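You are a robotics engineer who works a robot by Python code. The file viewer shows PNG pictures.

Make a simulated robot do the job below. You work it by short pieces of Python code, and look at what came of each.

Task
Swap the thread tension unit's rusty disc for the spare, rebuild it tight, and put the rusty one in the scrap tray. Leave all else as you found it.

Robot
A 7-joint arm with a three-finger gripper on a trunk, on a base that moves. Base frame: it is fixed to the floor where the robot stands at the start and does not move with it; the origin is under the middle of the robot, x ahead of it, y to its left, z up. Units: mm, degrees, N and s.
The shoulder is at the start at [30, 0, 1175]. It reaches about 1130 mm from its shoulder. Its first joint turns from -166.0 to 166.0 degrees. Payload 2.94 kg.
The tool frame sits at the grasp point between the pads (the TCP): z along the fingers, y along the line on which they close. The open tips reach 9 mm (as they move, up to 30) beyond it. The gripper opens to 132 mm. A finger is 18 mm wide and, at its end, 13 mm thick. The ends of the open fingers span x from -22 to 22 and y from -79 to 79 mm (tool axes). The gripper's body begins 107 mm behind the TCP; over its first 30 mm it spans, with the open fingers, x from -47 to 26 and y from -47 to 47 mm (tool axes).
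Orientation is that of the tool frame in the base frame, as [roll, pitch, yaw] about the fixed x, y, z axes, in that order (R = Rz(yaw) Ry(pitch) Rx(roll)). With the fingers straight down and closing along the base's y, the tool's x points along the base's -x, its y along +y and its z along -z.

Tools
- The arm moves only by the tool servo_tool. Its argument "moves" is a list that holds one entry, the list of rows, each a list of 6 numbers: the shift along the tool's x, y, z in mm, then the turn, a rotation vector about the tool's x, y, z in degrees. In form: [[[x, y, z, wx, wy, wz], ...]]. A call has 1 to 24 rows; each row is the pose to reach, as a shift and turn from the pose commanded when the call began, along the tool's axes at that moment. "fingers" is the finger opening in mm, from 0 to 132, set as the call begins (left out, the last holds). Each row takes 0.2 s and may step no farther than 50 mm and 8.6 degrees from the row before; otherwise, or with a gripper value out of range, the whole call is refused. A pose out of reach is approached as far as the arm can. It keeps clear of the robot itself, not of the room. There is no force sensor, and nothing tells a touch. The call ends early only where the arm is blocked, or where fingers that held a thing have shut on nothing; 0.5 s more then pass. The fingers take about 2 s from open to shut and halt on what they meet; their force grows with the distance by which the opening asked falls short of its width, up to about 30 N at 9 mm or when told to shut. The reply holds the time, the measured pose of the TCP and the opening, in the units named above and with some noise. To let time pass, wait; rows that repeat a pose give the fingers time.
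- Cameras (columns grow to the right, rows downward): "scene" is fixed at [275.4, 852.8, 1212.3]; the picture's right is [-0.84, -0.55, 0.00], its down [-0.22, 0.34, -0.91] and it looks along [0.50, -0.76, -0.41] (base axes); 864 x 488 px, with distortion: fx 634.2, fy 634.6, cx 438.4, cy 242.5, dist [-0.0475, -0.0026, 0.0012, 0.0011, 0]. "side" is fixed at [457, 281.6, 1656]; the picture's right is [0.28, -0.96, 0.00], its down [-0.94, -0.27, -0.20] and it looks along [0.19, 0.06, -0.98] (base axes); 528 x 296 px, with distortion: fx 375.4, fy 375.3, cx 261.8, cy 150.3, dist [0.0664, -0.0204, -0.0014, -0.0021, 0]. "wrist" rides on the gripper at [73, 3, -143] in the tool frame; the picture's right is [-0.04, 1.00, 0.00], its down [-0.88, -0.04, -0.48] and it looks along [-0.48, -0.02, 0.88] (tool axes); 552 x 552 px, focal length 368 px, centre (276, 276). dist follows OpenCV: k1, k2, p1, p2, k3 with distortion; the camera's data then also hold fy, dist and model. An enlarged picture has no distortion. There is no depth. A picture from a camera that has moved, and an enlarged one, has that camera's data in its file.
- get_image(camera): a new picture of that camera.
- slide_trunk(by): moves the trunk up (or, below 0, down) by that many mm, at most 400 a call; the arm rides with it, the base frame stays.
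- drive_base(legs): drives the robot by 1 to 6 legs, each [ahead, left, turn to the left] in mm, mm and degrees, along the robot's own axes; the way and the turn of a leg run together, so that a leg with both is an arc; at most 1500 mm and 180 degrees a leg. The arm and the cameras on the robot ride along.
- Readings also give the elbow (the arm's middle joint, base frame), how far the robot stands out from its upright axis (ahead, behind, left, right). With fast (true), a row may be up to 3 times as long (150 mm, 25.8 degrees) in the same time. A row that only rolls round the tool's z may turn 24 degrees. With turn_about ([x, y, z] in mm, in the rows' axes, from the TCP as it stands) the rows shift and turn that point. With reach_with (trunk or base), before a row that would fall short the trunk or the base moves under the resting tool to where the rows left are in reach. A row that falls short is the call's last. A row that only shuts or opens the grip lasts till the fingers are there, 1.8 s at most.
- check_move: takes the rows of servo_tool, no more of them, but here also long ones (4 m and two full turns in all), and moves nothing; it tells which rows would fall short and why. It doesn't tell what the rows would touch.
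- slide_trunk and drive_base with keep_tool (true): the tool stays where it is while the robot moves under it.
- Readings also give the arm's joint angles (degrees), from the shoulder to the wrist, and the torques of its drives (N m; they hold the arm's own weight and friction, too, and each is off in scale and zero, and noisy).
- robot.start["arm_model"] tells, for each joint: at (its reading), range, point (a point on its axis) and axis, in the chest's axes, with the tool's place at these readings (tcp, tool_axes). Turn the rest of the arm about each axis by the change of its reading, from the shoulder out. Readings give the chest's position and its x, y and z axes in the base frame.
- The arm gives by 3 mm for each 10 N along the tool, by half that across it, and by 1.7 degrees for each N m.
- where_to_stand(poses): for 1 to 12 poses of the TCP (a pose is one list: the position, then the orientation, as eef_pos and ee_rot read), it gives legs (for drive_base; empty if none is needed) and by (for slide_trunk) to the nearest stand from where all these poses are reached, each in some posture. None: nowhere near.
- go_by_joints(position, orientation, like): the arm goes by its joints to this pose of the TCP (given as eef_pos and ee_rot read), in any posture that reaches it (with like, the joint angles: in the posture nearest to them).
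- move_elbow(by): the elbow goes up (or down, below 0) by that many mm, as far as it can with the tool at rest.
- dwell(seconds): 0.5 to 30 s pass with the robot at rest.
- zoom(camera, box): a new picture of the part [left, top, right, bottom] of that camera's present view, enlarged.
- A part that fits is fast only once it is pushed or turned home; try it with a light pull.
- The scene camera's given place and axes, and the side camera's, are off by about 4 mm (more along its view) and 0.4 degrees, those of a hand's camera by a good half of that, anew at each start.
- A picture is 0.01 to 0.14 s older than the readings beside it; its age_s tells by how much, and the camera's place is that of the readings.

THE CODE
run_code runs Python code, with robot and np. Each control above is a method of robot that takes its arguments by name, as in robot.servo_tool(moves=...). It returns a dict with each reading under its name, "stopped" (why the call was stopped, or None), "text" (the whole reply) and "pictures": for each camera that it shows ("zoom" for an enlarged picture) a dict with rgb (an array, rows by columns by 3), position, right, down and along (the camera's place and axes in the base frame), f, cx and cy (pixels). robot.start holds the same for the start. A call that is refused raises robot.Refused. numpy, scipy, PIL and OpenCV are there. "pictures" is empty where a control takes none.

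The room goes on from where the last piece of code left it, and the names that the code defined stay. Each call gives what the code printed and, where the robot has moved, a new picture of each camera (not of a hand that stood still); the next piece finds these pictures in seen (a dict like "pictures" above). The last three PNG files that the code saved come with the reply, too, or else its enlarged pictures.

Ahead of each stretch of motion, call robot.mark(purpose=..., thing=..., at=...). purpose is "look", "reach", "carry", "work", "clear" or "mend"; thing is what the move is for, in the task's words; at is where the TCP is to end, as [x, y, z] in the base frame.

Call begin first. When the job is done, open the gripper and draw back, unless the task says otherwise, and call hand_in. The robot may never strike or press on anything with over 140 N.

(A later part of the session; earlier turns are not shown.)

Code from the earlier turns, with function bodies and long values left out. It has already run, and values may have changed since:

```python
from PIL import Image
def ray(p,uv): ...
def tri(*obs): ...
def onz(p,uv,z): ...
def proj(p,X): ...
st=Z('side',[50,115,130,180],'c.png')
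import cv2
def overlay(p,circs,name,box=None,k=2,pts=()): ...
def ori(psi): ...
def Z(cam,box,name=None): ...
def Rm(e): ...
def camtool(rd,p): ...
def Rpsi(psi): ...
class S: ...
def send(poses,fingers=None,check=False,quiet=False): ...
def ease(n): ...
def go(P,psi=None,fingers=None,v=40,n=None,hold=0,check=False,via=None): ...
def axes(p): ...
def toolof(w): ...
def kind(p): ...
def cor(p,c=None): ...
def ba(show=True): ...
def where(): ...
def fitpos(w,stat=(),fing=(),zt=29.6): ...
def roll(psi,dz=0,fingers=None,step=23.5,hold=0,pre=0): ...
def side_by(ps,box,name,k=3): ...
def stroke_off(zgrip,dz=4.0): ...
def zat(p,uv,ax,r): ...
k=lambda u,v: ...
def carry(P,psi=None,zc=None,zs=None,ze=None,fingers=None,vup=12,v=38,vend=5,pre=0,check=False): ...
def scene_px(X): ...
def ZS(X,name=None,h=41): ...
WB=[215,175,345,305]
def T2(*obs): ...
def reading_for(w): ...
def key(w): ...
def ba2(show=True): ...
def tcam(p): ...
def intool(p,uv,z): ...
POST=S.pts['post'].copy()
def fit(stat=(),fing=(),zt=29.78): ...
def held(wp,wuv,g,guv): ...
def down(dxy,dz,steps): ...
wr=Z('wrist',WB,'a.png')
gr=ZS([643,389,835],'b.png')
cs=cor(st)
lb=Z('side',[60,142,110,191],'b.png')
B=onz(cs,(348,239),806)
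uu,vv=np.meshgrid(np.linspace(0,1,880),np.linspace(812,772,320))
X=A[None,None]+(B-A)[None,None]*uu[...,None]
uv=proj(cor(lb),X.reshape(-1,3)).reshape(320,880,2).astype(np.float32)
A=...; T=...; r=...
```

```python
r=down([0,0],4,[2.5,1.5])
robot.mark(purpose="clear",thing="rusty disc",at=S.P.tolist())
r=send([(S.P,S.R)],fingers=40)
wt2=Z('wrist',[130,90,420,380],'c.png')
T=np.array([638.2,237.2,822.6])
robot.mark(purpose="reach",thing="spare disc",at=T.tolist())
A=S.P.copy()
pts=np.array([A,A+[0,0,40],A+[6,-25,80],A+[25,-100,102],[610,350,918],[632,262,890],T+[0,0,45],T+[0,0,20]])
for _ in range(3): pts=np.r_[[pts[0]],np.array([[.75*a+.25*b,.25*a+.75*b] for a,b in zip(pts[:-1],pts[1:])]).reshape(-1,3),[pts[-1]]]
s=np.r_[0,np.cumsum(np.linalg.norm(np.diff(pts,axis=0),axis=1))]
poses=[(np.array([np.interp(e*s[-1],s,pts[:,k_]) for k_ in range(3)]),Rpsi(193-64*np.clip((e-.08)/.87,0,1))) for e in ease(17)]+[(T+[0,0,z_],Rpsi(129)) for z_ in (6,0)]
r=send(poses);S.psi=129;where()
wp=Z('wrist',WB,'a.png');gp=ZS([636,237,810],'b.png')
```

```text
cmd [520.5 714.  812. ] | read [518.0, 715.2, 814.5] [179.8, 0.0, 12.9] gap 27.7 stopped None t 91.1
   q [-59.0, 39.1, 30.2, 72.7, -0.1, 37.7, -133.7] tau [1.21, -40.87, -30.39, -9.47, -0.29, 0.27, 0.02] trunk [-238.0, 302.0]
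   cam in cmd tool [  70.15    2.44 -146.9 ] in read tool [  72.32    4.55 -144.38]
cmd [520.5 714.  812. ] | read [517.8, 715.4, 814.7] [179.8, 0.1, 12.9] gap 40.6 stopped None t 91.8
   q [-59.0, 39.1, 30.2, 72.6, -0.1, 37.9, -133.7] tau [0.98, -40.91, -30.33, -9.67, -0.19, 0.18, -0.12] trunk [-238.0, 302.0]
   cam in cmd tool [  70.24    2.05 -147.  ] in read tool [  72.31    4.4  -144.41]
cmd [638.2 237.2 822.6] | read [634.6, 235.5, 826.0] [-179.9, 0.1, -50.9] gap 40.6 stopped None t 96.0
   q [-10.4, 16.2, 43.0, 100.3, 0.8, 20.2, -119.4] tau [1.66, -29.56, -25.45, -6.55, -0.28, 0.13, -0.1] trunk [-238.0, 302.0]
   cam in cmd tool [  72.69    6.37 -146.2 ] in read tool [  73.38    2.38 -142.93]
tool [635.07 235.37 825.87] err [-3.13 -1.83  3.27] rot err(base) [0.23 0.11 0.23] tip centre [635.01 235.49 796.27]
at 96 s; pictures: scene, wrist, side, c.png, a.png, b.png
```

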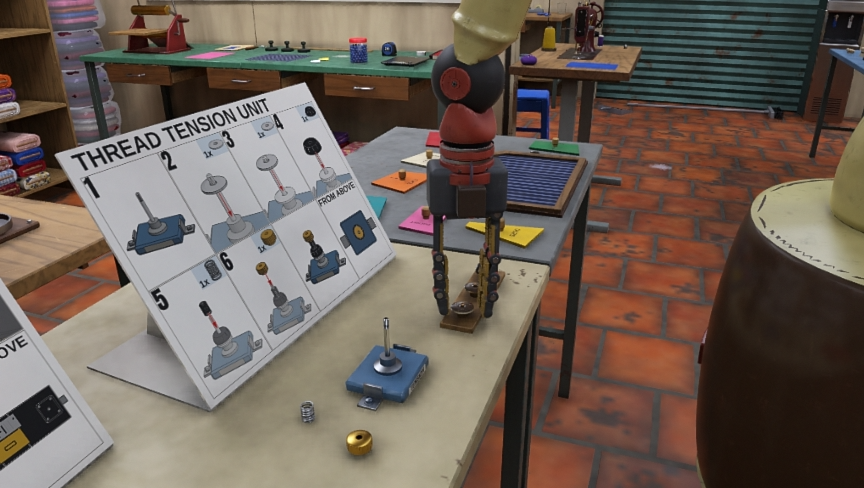

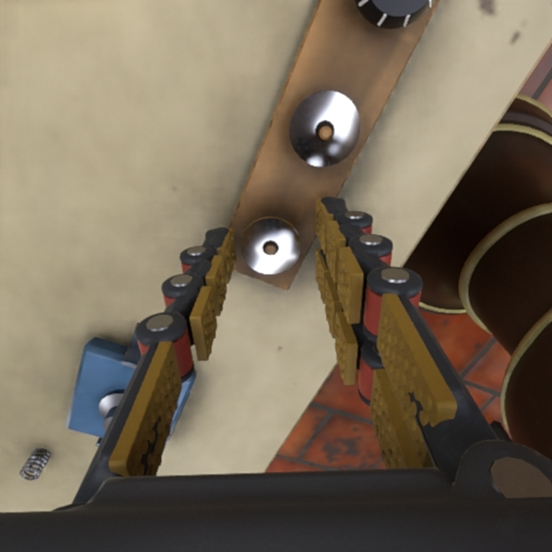

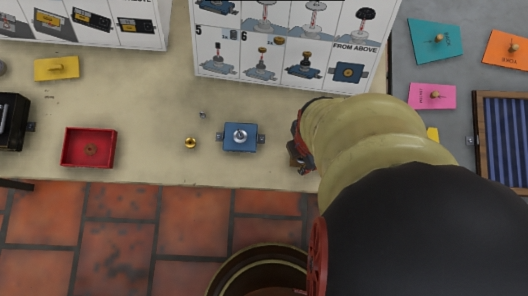

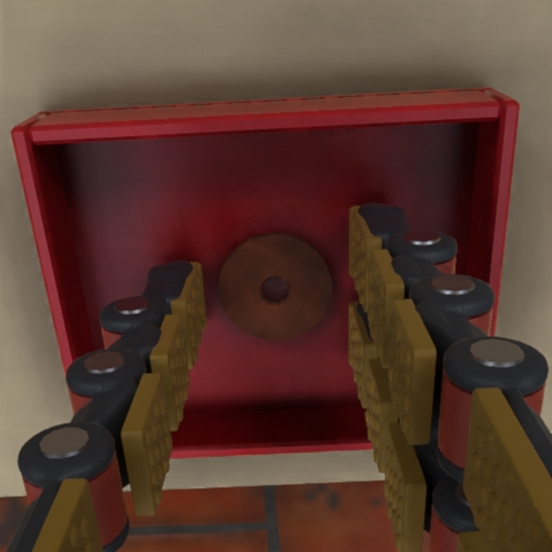

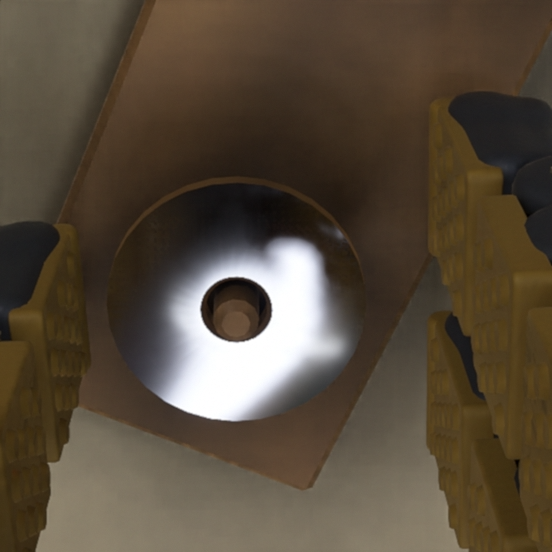

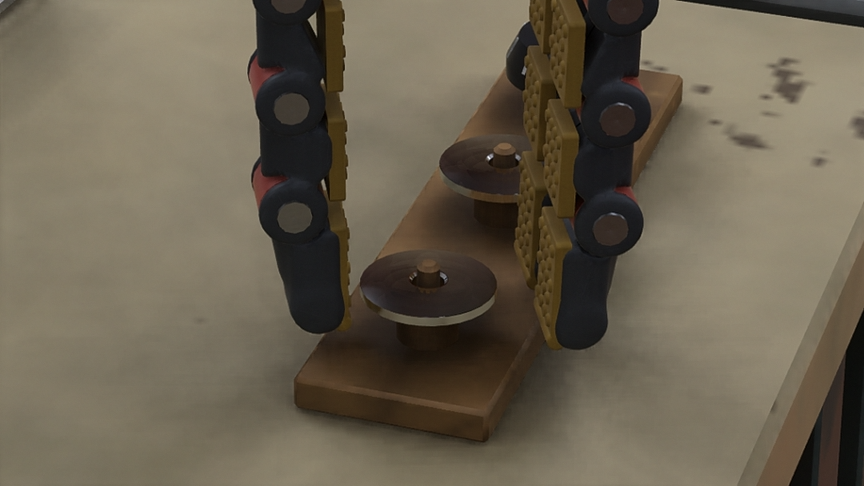

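```python
P,R=fit([(wp,S.pts['peg0'],(236,324.5))],[(gp,(-9,-20.3),(350,330))])
d=intool(wp,(236.5,309.5),P[2]-801.0);print(d)
T=S.P+S.R@[d[0],d[1]-.2,1.4]
robot.mark(purpose="reach",thing="spare disc",at=T.tolist())
r=go(T,fingers=23.5,n=1,hold=3);where()
wp1=Z('wrist',WB,'a.png');gp1=ZS([636,237,810],'b.png')
```

```text
tool [634.71 235.32 824.68] minus cmd [-3.49 -1.88  2.08] tips z 794.9 res [-0.23 -0.21 -2.27 -0.08  0.07  0.04  0.15 -0.25  0.15 -0.93]
  in tool [ 0.02 -2.16 19.83]
[ 0.13 -2.16 23.68]
cmd [640.11 238.58 821.2 ] | read [637.1, 238.1, 822.9] [-179.9, 0.1, -50.9] gap 27.7 stopped None t 96.9
   q [-10.6, 16.6, 42.9, 99.8, 0.6, 20.4, -119.0] tau [1.81, -29.84, -25.2, -6.3, -0.18, 0.17, -0.13] trunk [-238.0, 302.0]
   cam in cmd tool [  72.6     7.08 -147.1 ] in read tool [  73.86    4.31 -145.54]
tool [636.56 236.14 825.21] err [-3.55 -2.44  4.01] rot err(base) [0.13 0.05 0.19] tip centre [636.54 236.2  795.61]
at 97 s; pictures: scene, wrist, side, a.png, b.png
```

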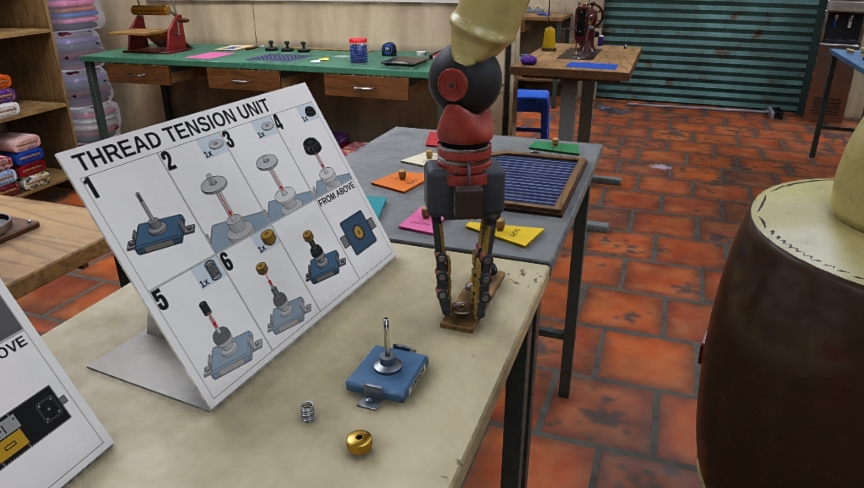

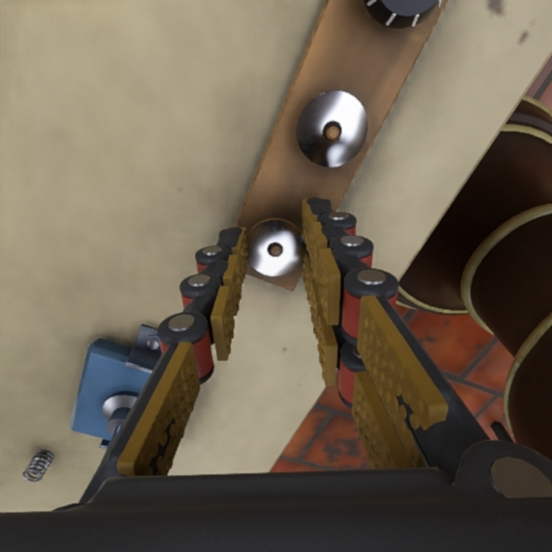

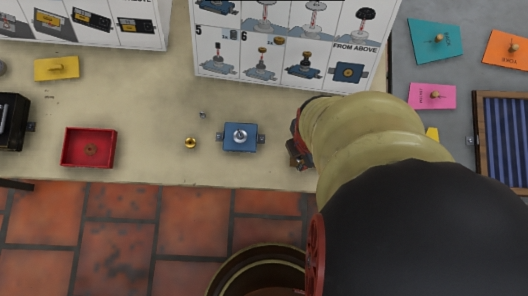

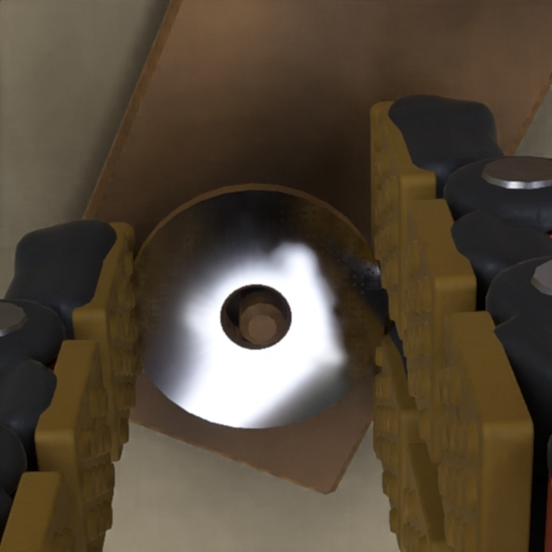

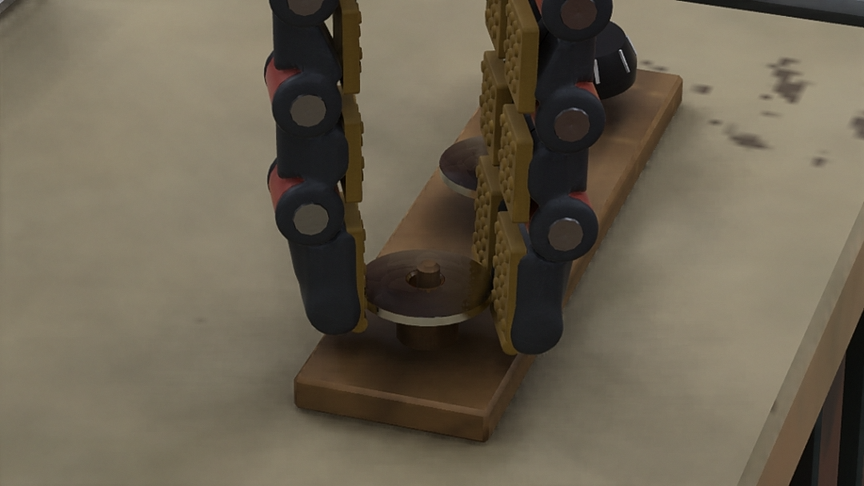

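```python
T=np.array([645.7,389.8,885.5])
robot.mark(purpose="carry",thing="spare disc",at=[645.7,389.8,834])
r=carry(T,129,zs=838,zc=905,ze=893,vup=7,vend=8.,v=36);where()
wp2=Z('wrist',WB,'a.png');gp2=ZS([643,389,845],'b.png');wp2b=Z('wrist',[255,75,347,167],'c.png')
```

```text
cmd [645.7 389.8 885.5] | read [644.1, 390.0, 886.0] [-180.0, 0.1, -51.0] gap 27.7 stopped None t 99.7
   q [-27.1, 16.1, 37.1, 95.4, 0.4, 31.0, -102.3] tau [2.02, -32.57, -26.91, -8.54, -0.24, 0.11, -0.13] trunk [-238.0, 302.0]
   cam in cmd tool [  70.68    6.15 -144.1 ] in read tool [  71.59    5.03 -143.73]
tool [641.6  389.79 886.68] err [-4.1  -0.01  1.18] rot err(base) [0.27 0.07 0.19] tip centre [641.56 389.93 857.08]
at 100 s; pictures: scene, wrist, side, a.png, b.png, c.png
```

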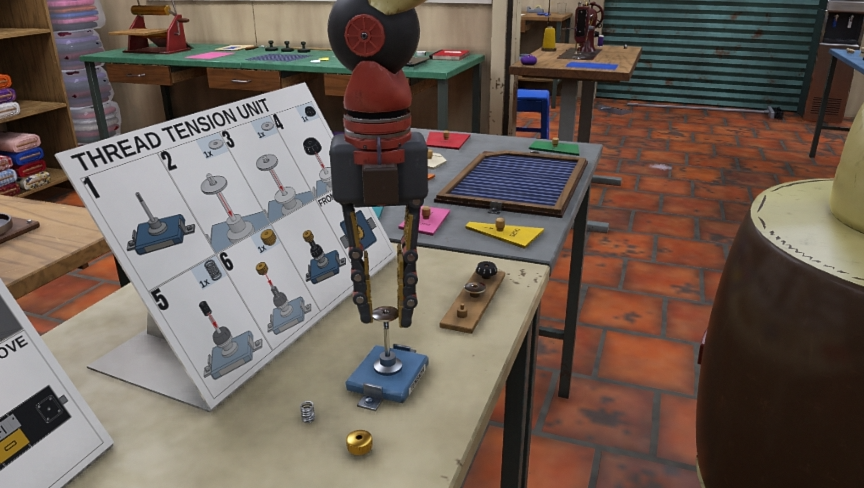

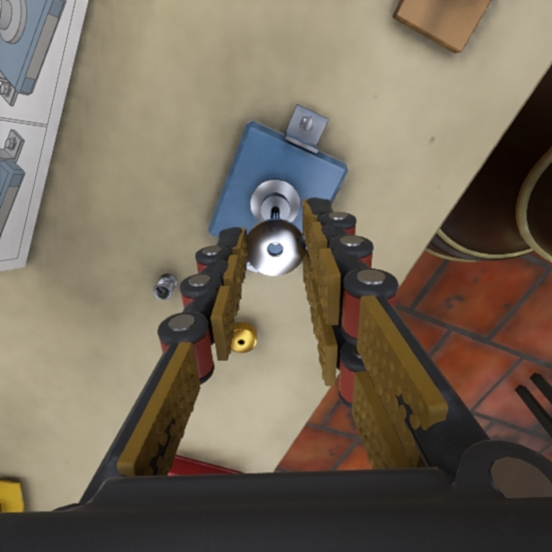

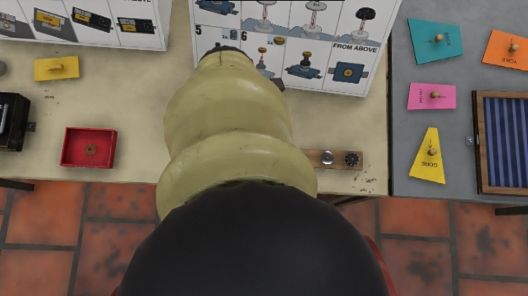

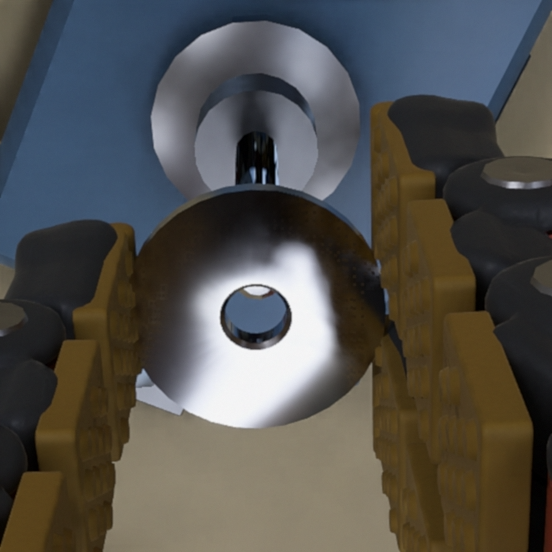

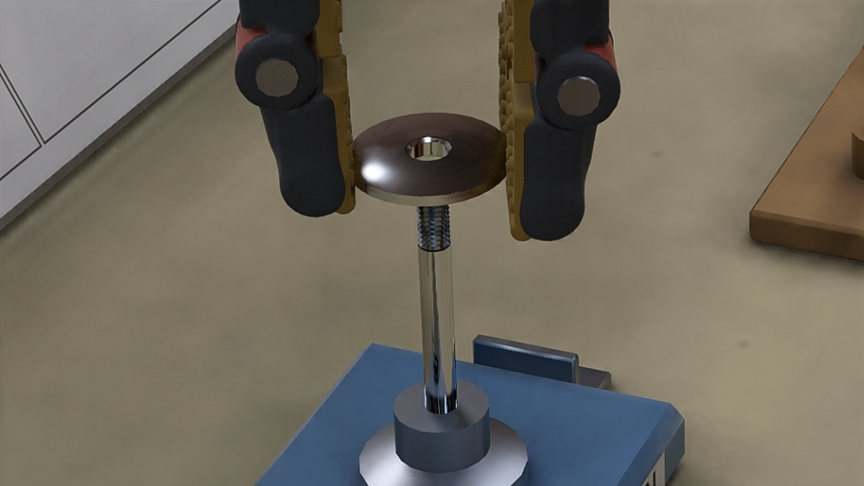

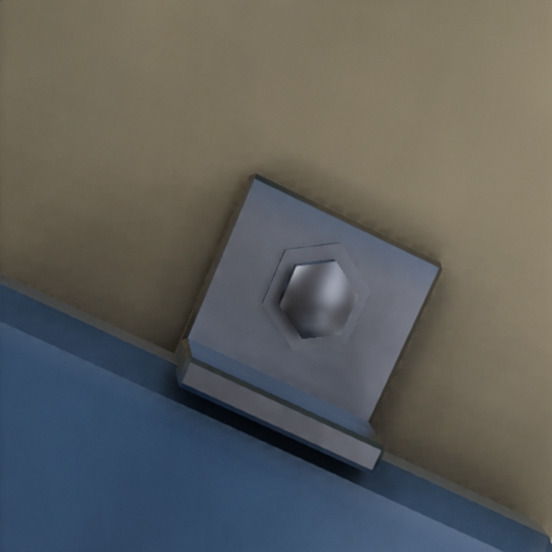

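```python
P,R=fit([(wp2,POST,(256.5,280)),(wp2b,S.pts['boltR'],(318,300))],[(gp2,(-9,-13.9),(354,213)),(gp2,(-22,13.9),(511,241))],zt=29.5)
X=held(wp2,(256,316.5),gp2,(428.5,148.5));print(POST-X)
```

```text
tool [642.85 389.46 887.67] minus cmd [-2.85 -0.34  2.17] tips z 858.17 res [ 0.01 -0.8   2.42 -0.53 -0.01 -0.17  0.71  0.66  0.26 -0.52  0.4  -0.05
  1.43  0.74]
  in tool [ 0.78  0.27 30.42]
  in tool [ 47.04  22.41 101.61]
held [642.75 389.63 865.58] [0.1, 0.1] in tool [-0.14 -0.02 22.1 ]
[ 0.34 -0.88 -8.33]
at 100 s; pictures: none, as the robot has not moved
```

```python
r=down([0.35,-0.85],52.2,[1.5,3,4,6,9,11,10,5.5,2.2]);where()
wp3=Z('wrist',WB,'a.png');gp3=ZS([643,389,835],'b.png')
```

```text
cmd [646.05 388.95 833.3 ] | read [644.5, 387.7, 834.8] [-180.0, 0.0, -50.9] gap 27.7 stopped None t 101.9
   q [-27.1, 21.1, 39.3, 92.9, 0.4, 26.3, -102.4] tau [0.91, -31.76, -26.48, -8.04, -0.15, 0.09, -0.14] trunk [-238.0, 302.0]
   cam in cmd tool [  71.78    4.4  -145.3 ] in read tool [  71.78    2.53 -143.8 ]
tool [644.2 388.9 835.5] err [-1.85 -0.05  2.2 ] rot err(base) [0.13 0.02 0.11] tip centre [644.19 388.97 805.9 ]
at 102 s; pictures: scene, wrist, side, a.png, b.png
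```

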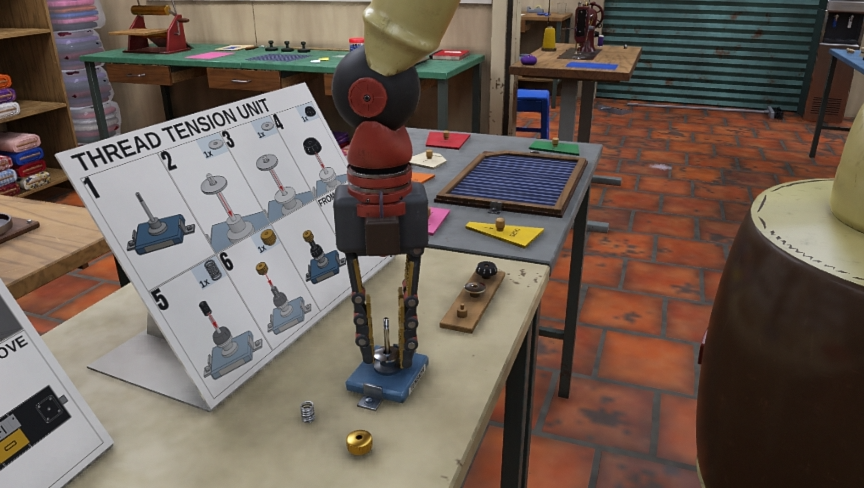

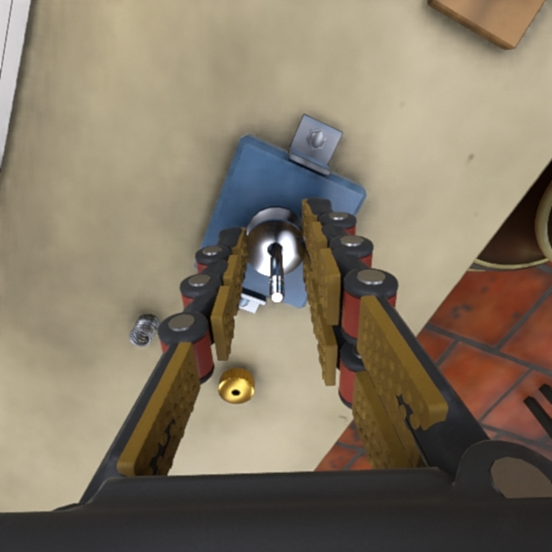

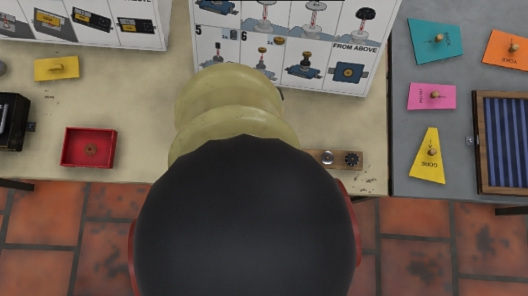

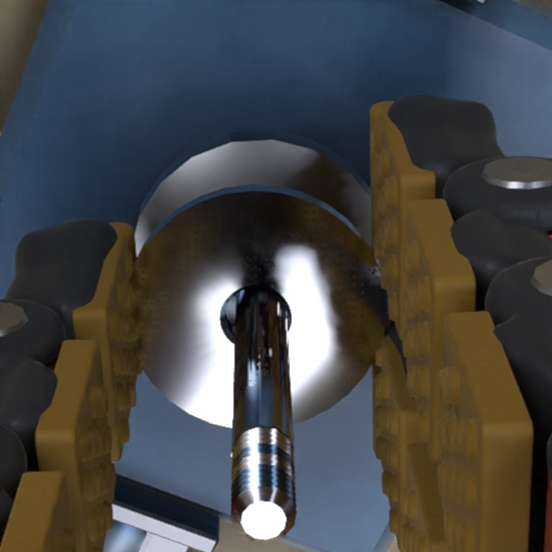

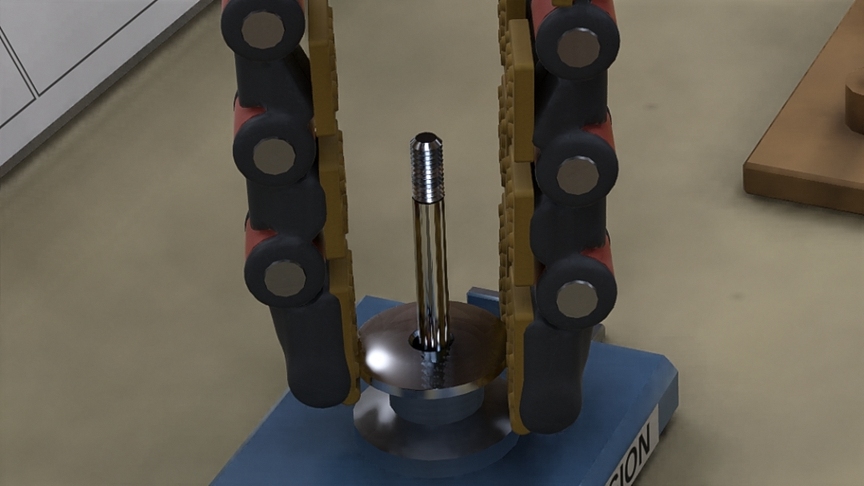

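```python
robot.mark(purpose="clear",thing="spare disc",at=S.P.tolist())
r=send([(S.P,S.R)],fingers=40)
T=np.array([652.8,181.6,821.6])
robot.mark(purpose="reach",thing="thread tension unit's good disc",at=T.tolist())
r=carry(T,129,zs=890,zc=906,ze=850,vup=22,vend=6.,v=42);where()
wq=Z('wrist',WB,'a.png');gq=ZS([650,180,810],'b.png');gq0=ZS([643,389,835],'c.png')
```

```text
cmd [646.05 388.95 833.3 ] | read [644.4, 389.3, 834.1] [179.8, 0.1, -50.8] gap 40.0 stopped None t 102.9
   q [-27.0, 21.2, 39.3, 92.9, 0.4, 26.4, -102.4] tau [1.7, -33.01, -25.99, -7.45, -0.33, 0.22, 0.07] trunk [-238.0, 302.0]
   cam in cmd tool [  72.77    5.72 -144.  ] in read tool [  73.81    5.42 -143.31]
cmd [652.8 181.6 821.6] | read [652.9, 182.8, 822.6] [179.8, 0.1, -50.8] gap 40.0 stopped None t 106.1
   q [-3.8, 17.1, 42.9, 98.7, 0.3, 21.2, -125.6] tau [1.13, -30.62, -24.86, -6.9, -0.4, 0.03, -0.03] trunk [-238.0, 302.0]
   cam in cmd tool [  72.21    4.43 -144.8 ] in read tool [  72.81    6.02 -143.91]
tool [650.64 181.14 823.45] err [-2.16 -0.46  1.85] rot err(base) [0.1  0.25 0.1 ] tip centre [650.51 181.2  793.85]
at 106 s; pictures: scene, wrist, side, a.png, b.png, c.png
```

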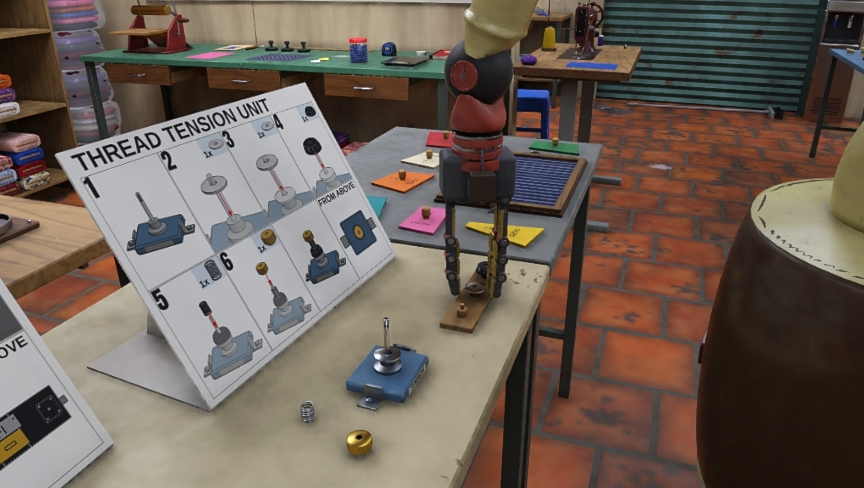

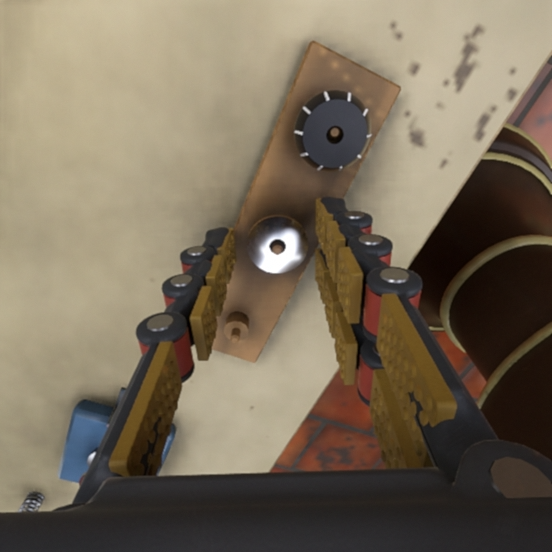

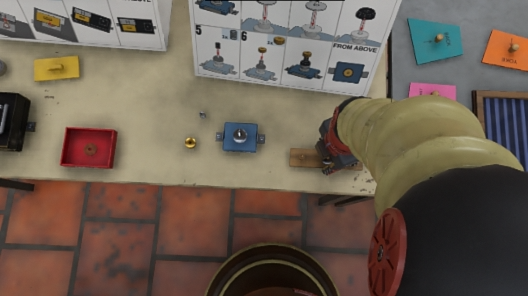

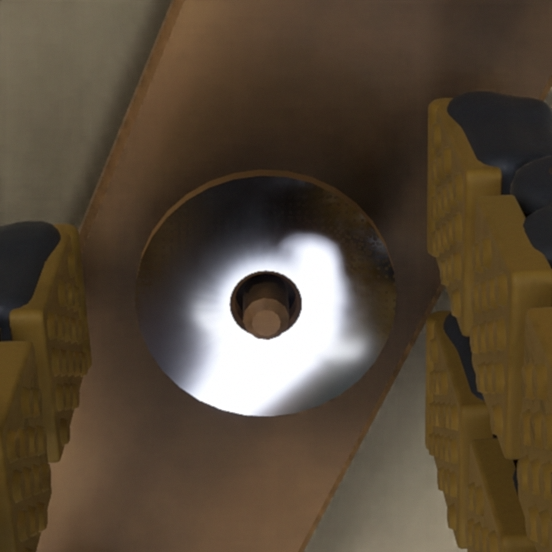

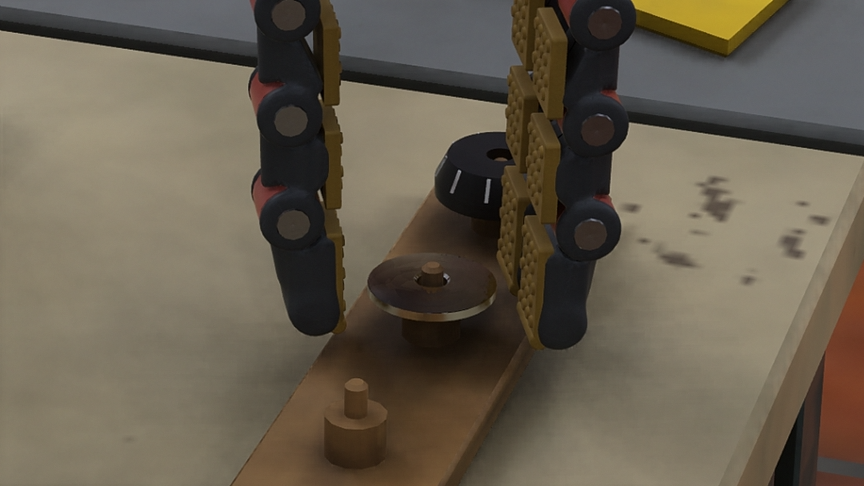

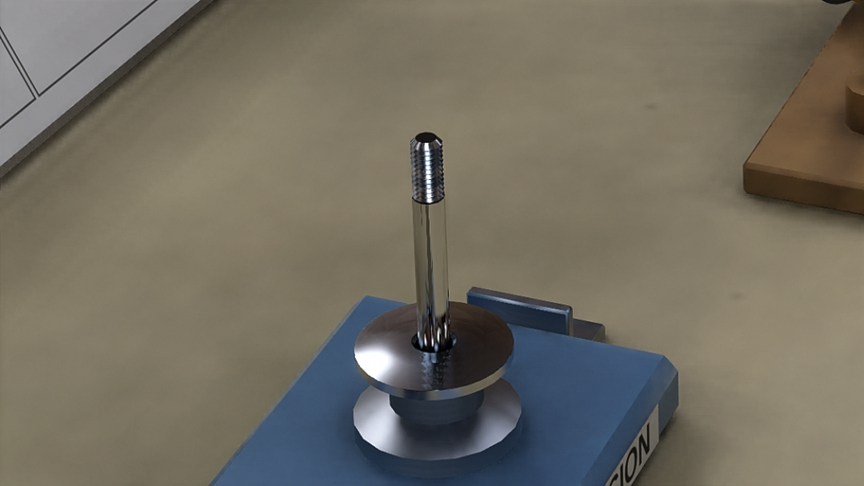

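```python
pg1=S.pts['peg1']+[0.25,0.1,0]
P,R=fit([(wq,pg1,(266,322))],[(gq,(-9,-20),(346,333)),(gq,(-22,20),(533,348))])
d=intool(wq,(266,304.5),P[2]-801.0);print(d)
T=S.P+S.R@[d[0],d[1]-.2,0]+[0,0,826.0-P[2]]
robot.mark(purpose="reach",thing="thread tension unit's good disc",at=T.tolist())
r=go(T,fingers=24,n=1,hold=3);where()
wq1=Z('wrist',WB,'a.png');gq1=ZS([650,180,810],'b.png')
```

```text
tool [650.53 181.68 823.68] minus cmd [-2.27  0.08  2.08] tips z 793.9 res [-2.25 -0.53  1.19 -0.2   0.57  0.54 -1.42  0.04  0.17 -0.85 -4.11  1.31]
  in tool [ 0.66  1.06 18.69]
[ 1.05  1.28 22.68]
cmd [652.62 180.11 823.92] | read [651.7, 180.4, 826.2] [179.7, 0.1, -50.8] gap 28.2 stopped None t 107.0
   q [-3.6, 16.9, 42.7, 98.8, 0.2, 21.5, -125.7] tau [1.62, -29.54, -25.56, -6.8, -0.38, 0.18, -0.06] trunk [-238.0, 302.0]
   cam in cmd tool [  71.59    4.73 -145.58] in read tool [  72.13    5.2  -143.4 ]
tool [649.91 179.62 826.39] err [-2.71 -0.49  2.47] rot err(base) [-0.    0.19  0.17] tip centre [649.81 179.62 796.79]
at 107 s; pictures: scene, wrist, side, a.png, b.png
```

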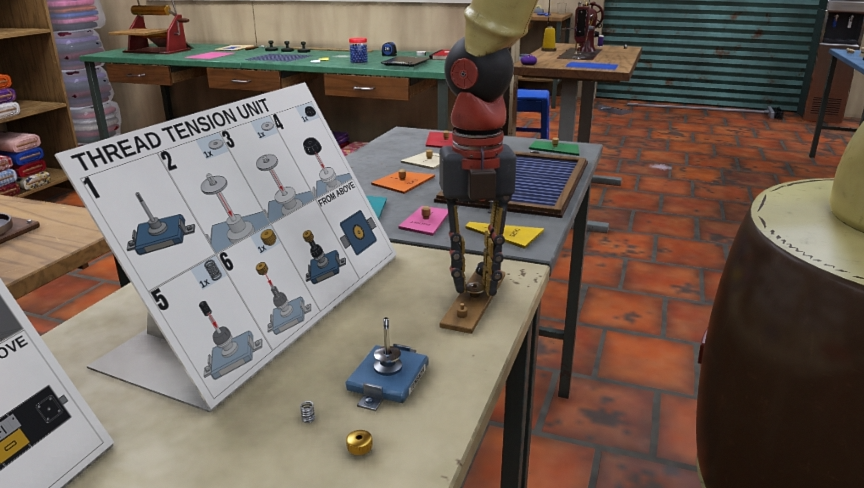

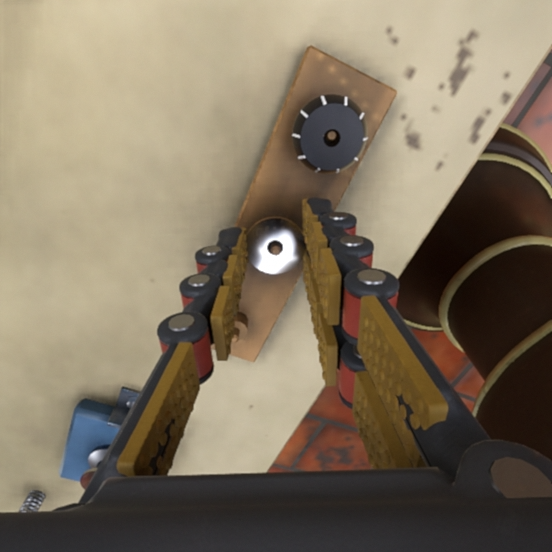

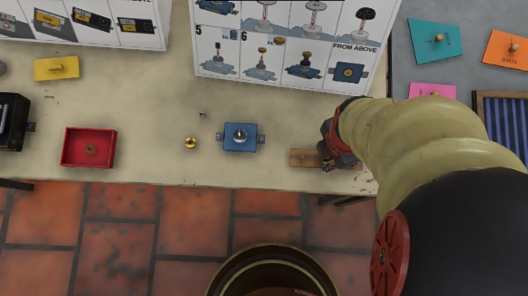

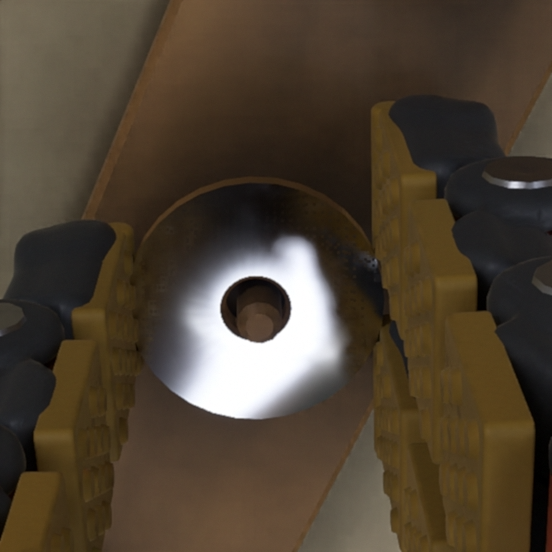

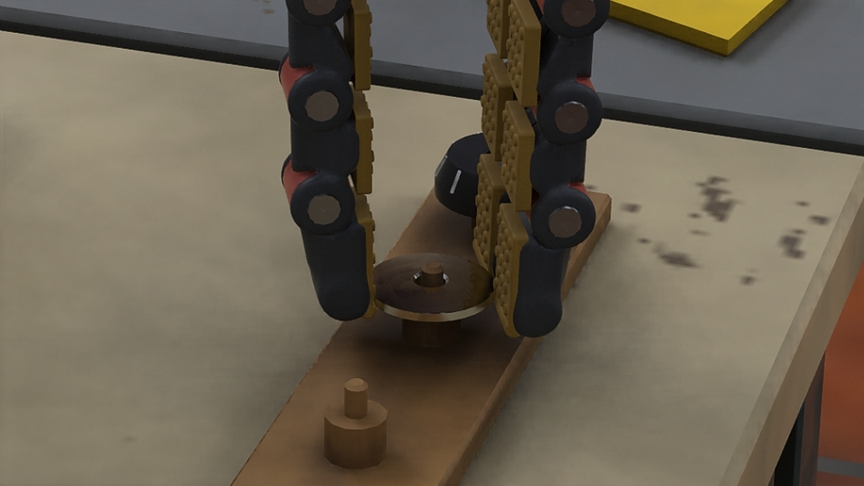

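```python
T=np.array([645.6,389.2,887.5])
robot.mark(purpose="carry",thing="thread tension unit's good disc",at=[645.6,389.2,840.5])
r=carry(T,129,zs=840,zc=906,ze=895,vup=7,vend=8.,v=38);where()
wq2=Z('wrist',WB,'a.png');gq2=ZS([643,389,845],'b.png')
```

```text
cmd [645.6 389.2 887.5] | read [642.8, 387.7, 889.6] [179.8, 0.1, -50.8] gap 28.2 stopped None t 110.5
   q [-27.1, 18.1, 33.2, 98.0, 0.2, 30.5, -102.2] tau [1.31, -32.53, -26.69, -8.63, -0.2, 0.24, -0.18] trunk [-238.0, 302.0]
   cam in cmd tool [  71.86    6.6  -144.  ] in read tool [  72.2     4.22 -142.01]
tool [641.55 387.32 888.41] err [-4.05 -1.88  0.91] rot err(base) [-0.02  0.24  0.12] tip centre [641.43 387.31 858.81]
at 110 s; pictures: scene, wrist, side, a.png, b.png
```

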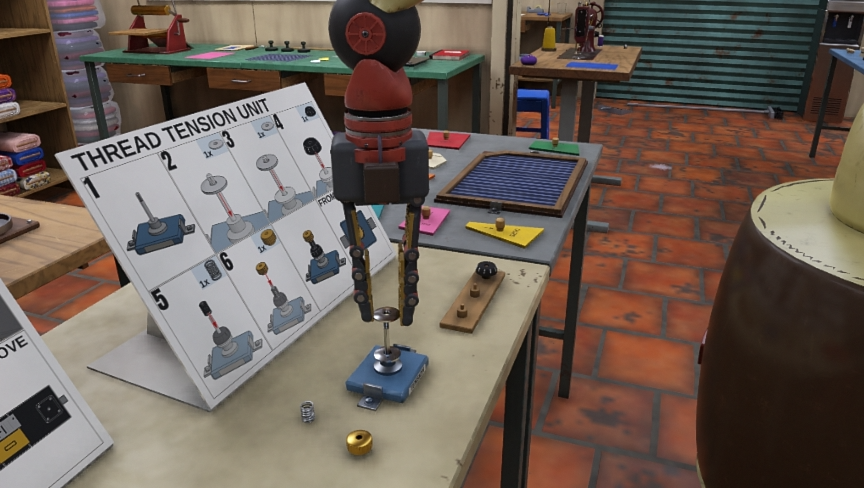

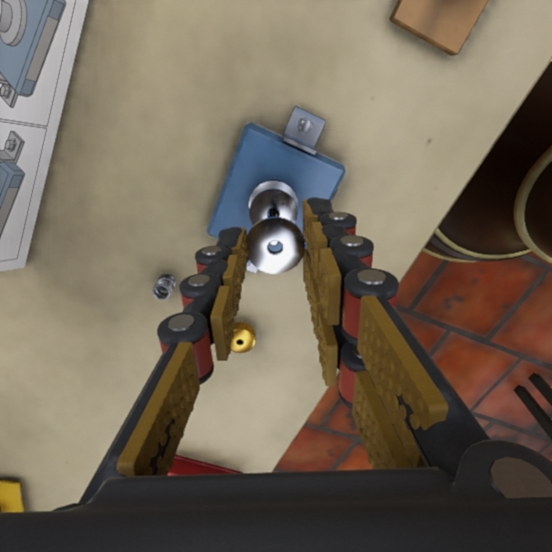

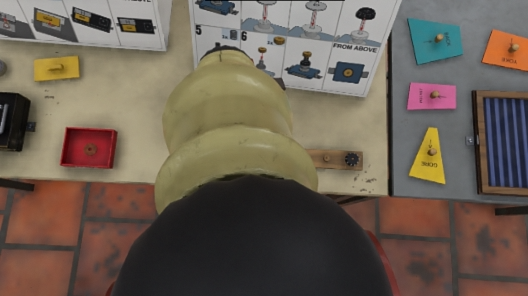

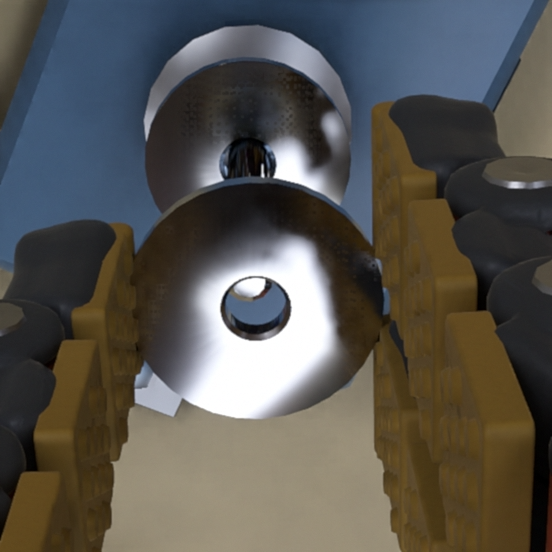

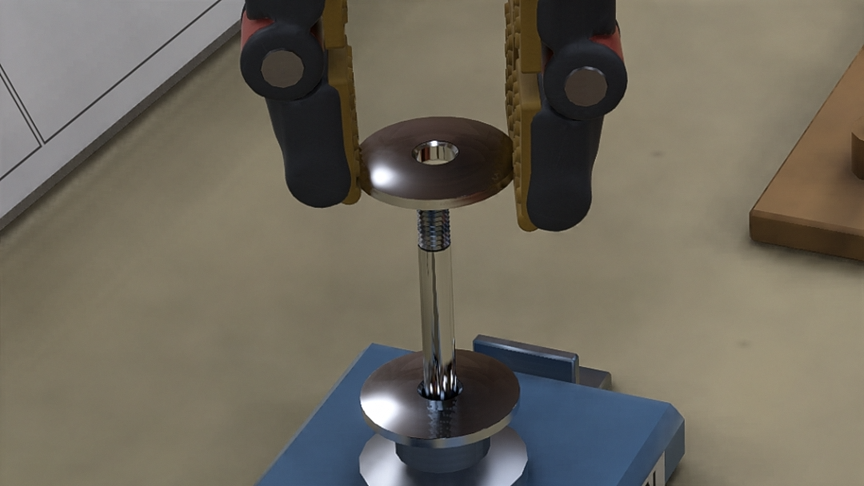

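```python
P,R=fit([(wq2,POST,(248,280.5))],[(gq2,(-9,-13.9),(360,204)),(gq2,(-22,13.9),(518,232))],zt=29.5)
X=held(wq2,(256,308),gq2,(435.5,152.5));d=POST-X;print(d)
assert np.linalg.norm(d[:2])<2
r=down(d[:2]+[-0.25,0],X[2]-817.0-.3,[1.5,3,4,6,9,10,8,4.5,2]);where()
wq3=Z('wrist',WB,'a.png');gq3=ZS([643,389,835],'b.png')
```

```text
tool [642.46 388.37 889.22] minus cmd [-3.14 -0.83  1.72] tips z 859.72 res [ 0.52  1.56  0.39  0.11 -0.01 -0.08  0.15  0.21  0.25 -0.14  0.67  0.11]
  in tool [ 0.17 -0.84 31.97]
held [642.13 388.54 864.39] [0.01, 0.01] in tool [-0.29  0.06 24.83]
[ 0.96  0.21 -7.14]
cmd [646.31 389.41 840.41] | read [643.2, 389.2, 842.9] [-179.9, 0.1, -50.8] gap 28.2 stopped None t 112.5
   q [-27.1, 22.4, 35.3, 95.9, 0.3, 26.1, -102.2] tau [0.49, -32.65, -26.72, -8.49, -0.26, 0.03, -0.09] trunk [-238.0, 302.0]
   cam in cmd tool [  71.86    5.19 -145.39] in read tool [  73.39    2.65 -143.03]
tool [644.06 388.72 842.62] err [-2.25 -0.69  2.2 ] rot err(base) [ 0.12 -0.07  0.18] tip centre [644.1  388.78 813.02]
at 112 s; pictures: scene, wrist, side, a.png, b.png
```

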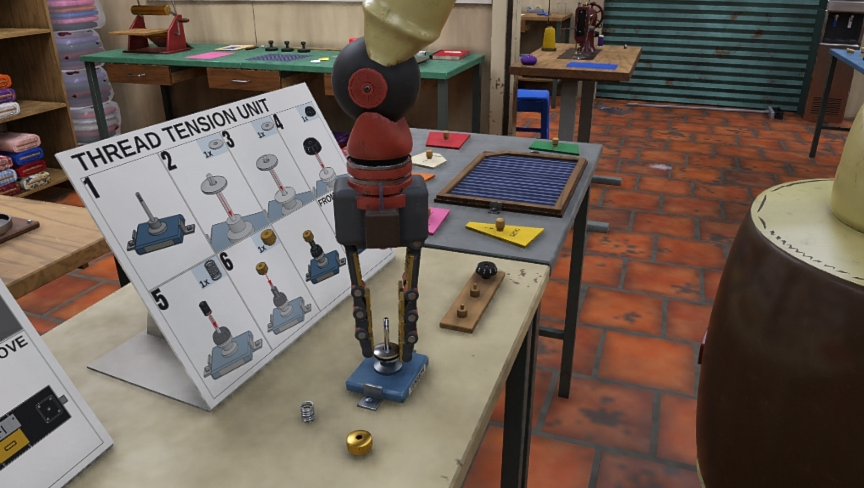

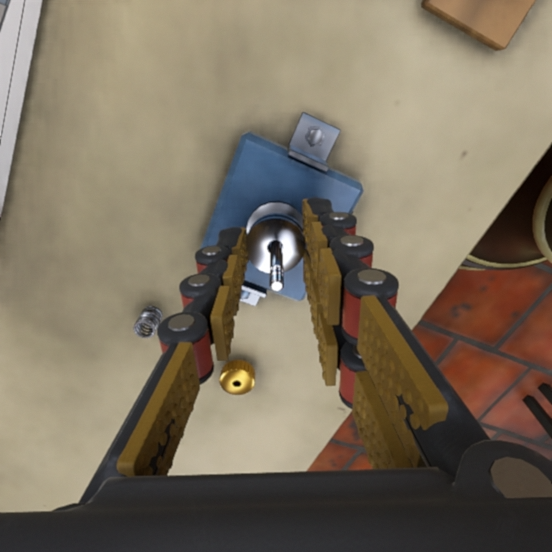

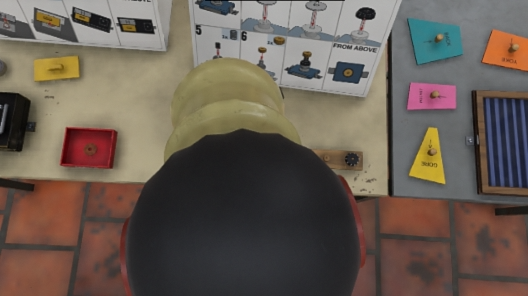

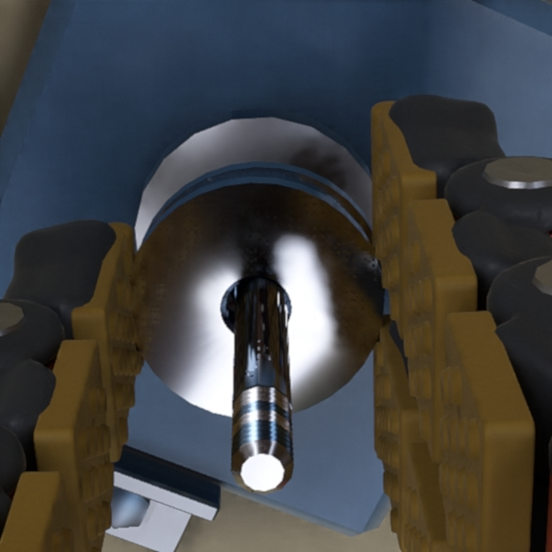

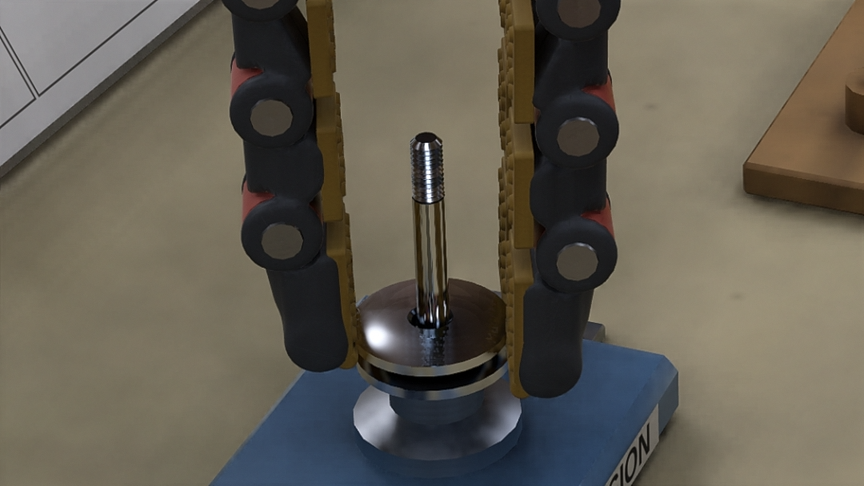

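```python
r=down((S.R@[0,.45,0])[:2],1.1,[1])
robot.mark(purpose="clear",thing="thread tension unit's good disc",at=S.P.tolist())
r=send([(S.P,S.R)],fingers=42)
T=np.array([665.0,124.6,822.4])
robot.mark(purpose="reach",thing="thread tension unit's dial",at=T.tolist())
r=carry(T,129,zs=890,zc=906,ze=852,vup=22,vend=6.,v=44);where()
we=Z('wrist',WB,'a.png');ge=ZS([660,130,810],'b.png');ge0=ZS([643,389,835],'c.png')
```

```text
cmd [645.96 389.12 839.31] | read [644.1, 389.3, 842.7] [-179.8, 0.1, -50.8] gap 28.2 stopped None t 112.8
   q [-27.0, 22.4, 35.4, 95.9, 0.4, 25.9, -102.5] tau [1.68, -31.05, -24.65, -7.0, -0.36, 0.09, -0.18] trunk [-238.0, 302.0]
   cam in cmd tool [  73.41    6.64 -144.89] in read tool [  74.45    5.07 -141.65]
cmd [645.96 389.12 839.31] | read [643.3, 388.2, 840.9] [-179.9, 0.1, -50.8] gap 41.8 stopped None t 113.8
   q [-27.0, 22.4, 35.4, 96.0, 0.4, 25.8, -102.4] tau [1.58, -33.54, -26.71, -7.72, -0.22, 0.31, -0.13] trunk [-238.0, 302.0]
   cam in cmd tool [  71.93    7.5  -145.39] in read tool [  72.62    4.86 -143.94]
cmd [665.  124.6 822.4] | read [662.1, 126.7, 824.4] [-179.9, 0.1, -50.8] gap 41.8 stopped None t 117.2
   q [3.2, 20.1, 38.9, 99.6, 0.6, 21.2, -132.8] tau [2.49, -31.2, -24.97, -6.13, -0.24, 0.09, -0.14] trunk [-238.0, 302.0]
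   cam in cmd tool [  70.89    4.78 -144.2 ] in read tool [  74.09    3.86 -142.34]
tool [662.47 125.33 823.58] err [-2.53  0.73  1.18] rot err(base) [ 0.25 -0.03  0.07] tip centre [662.49 125.46 793.98]
at 117 s; pictures: scene, wrist, side, a.png, b.png, c.png
```

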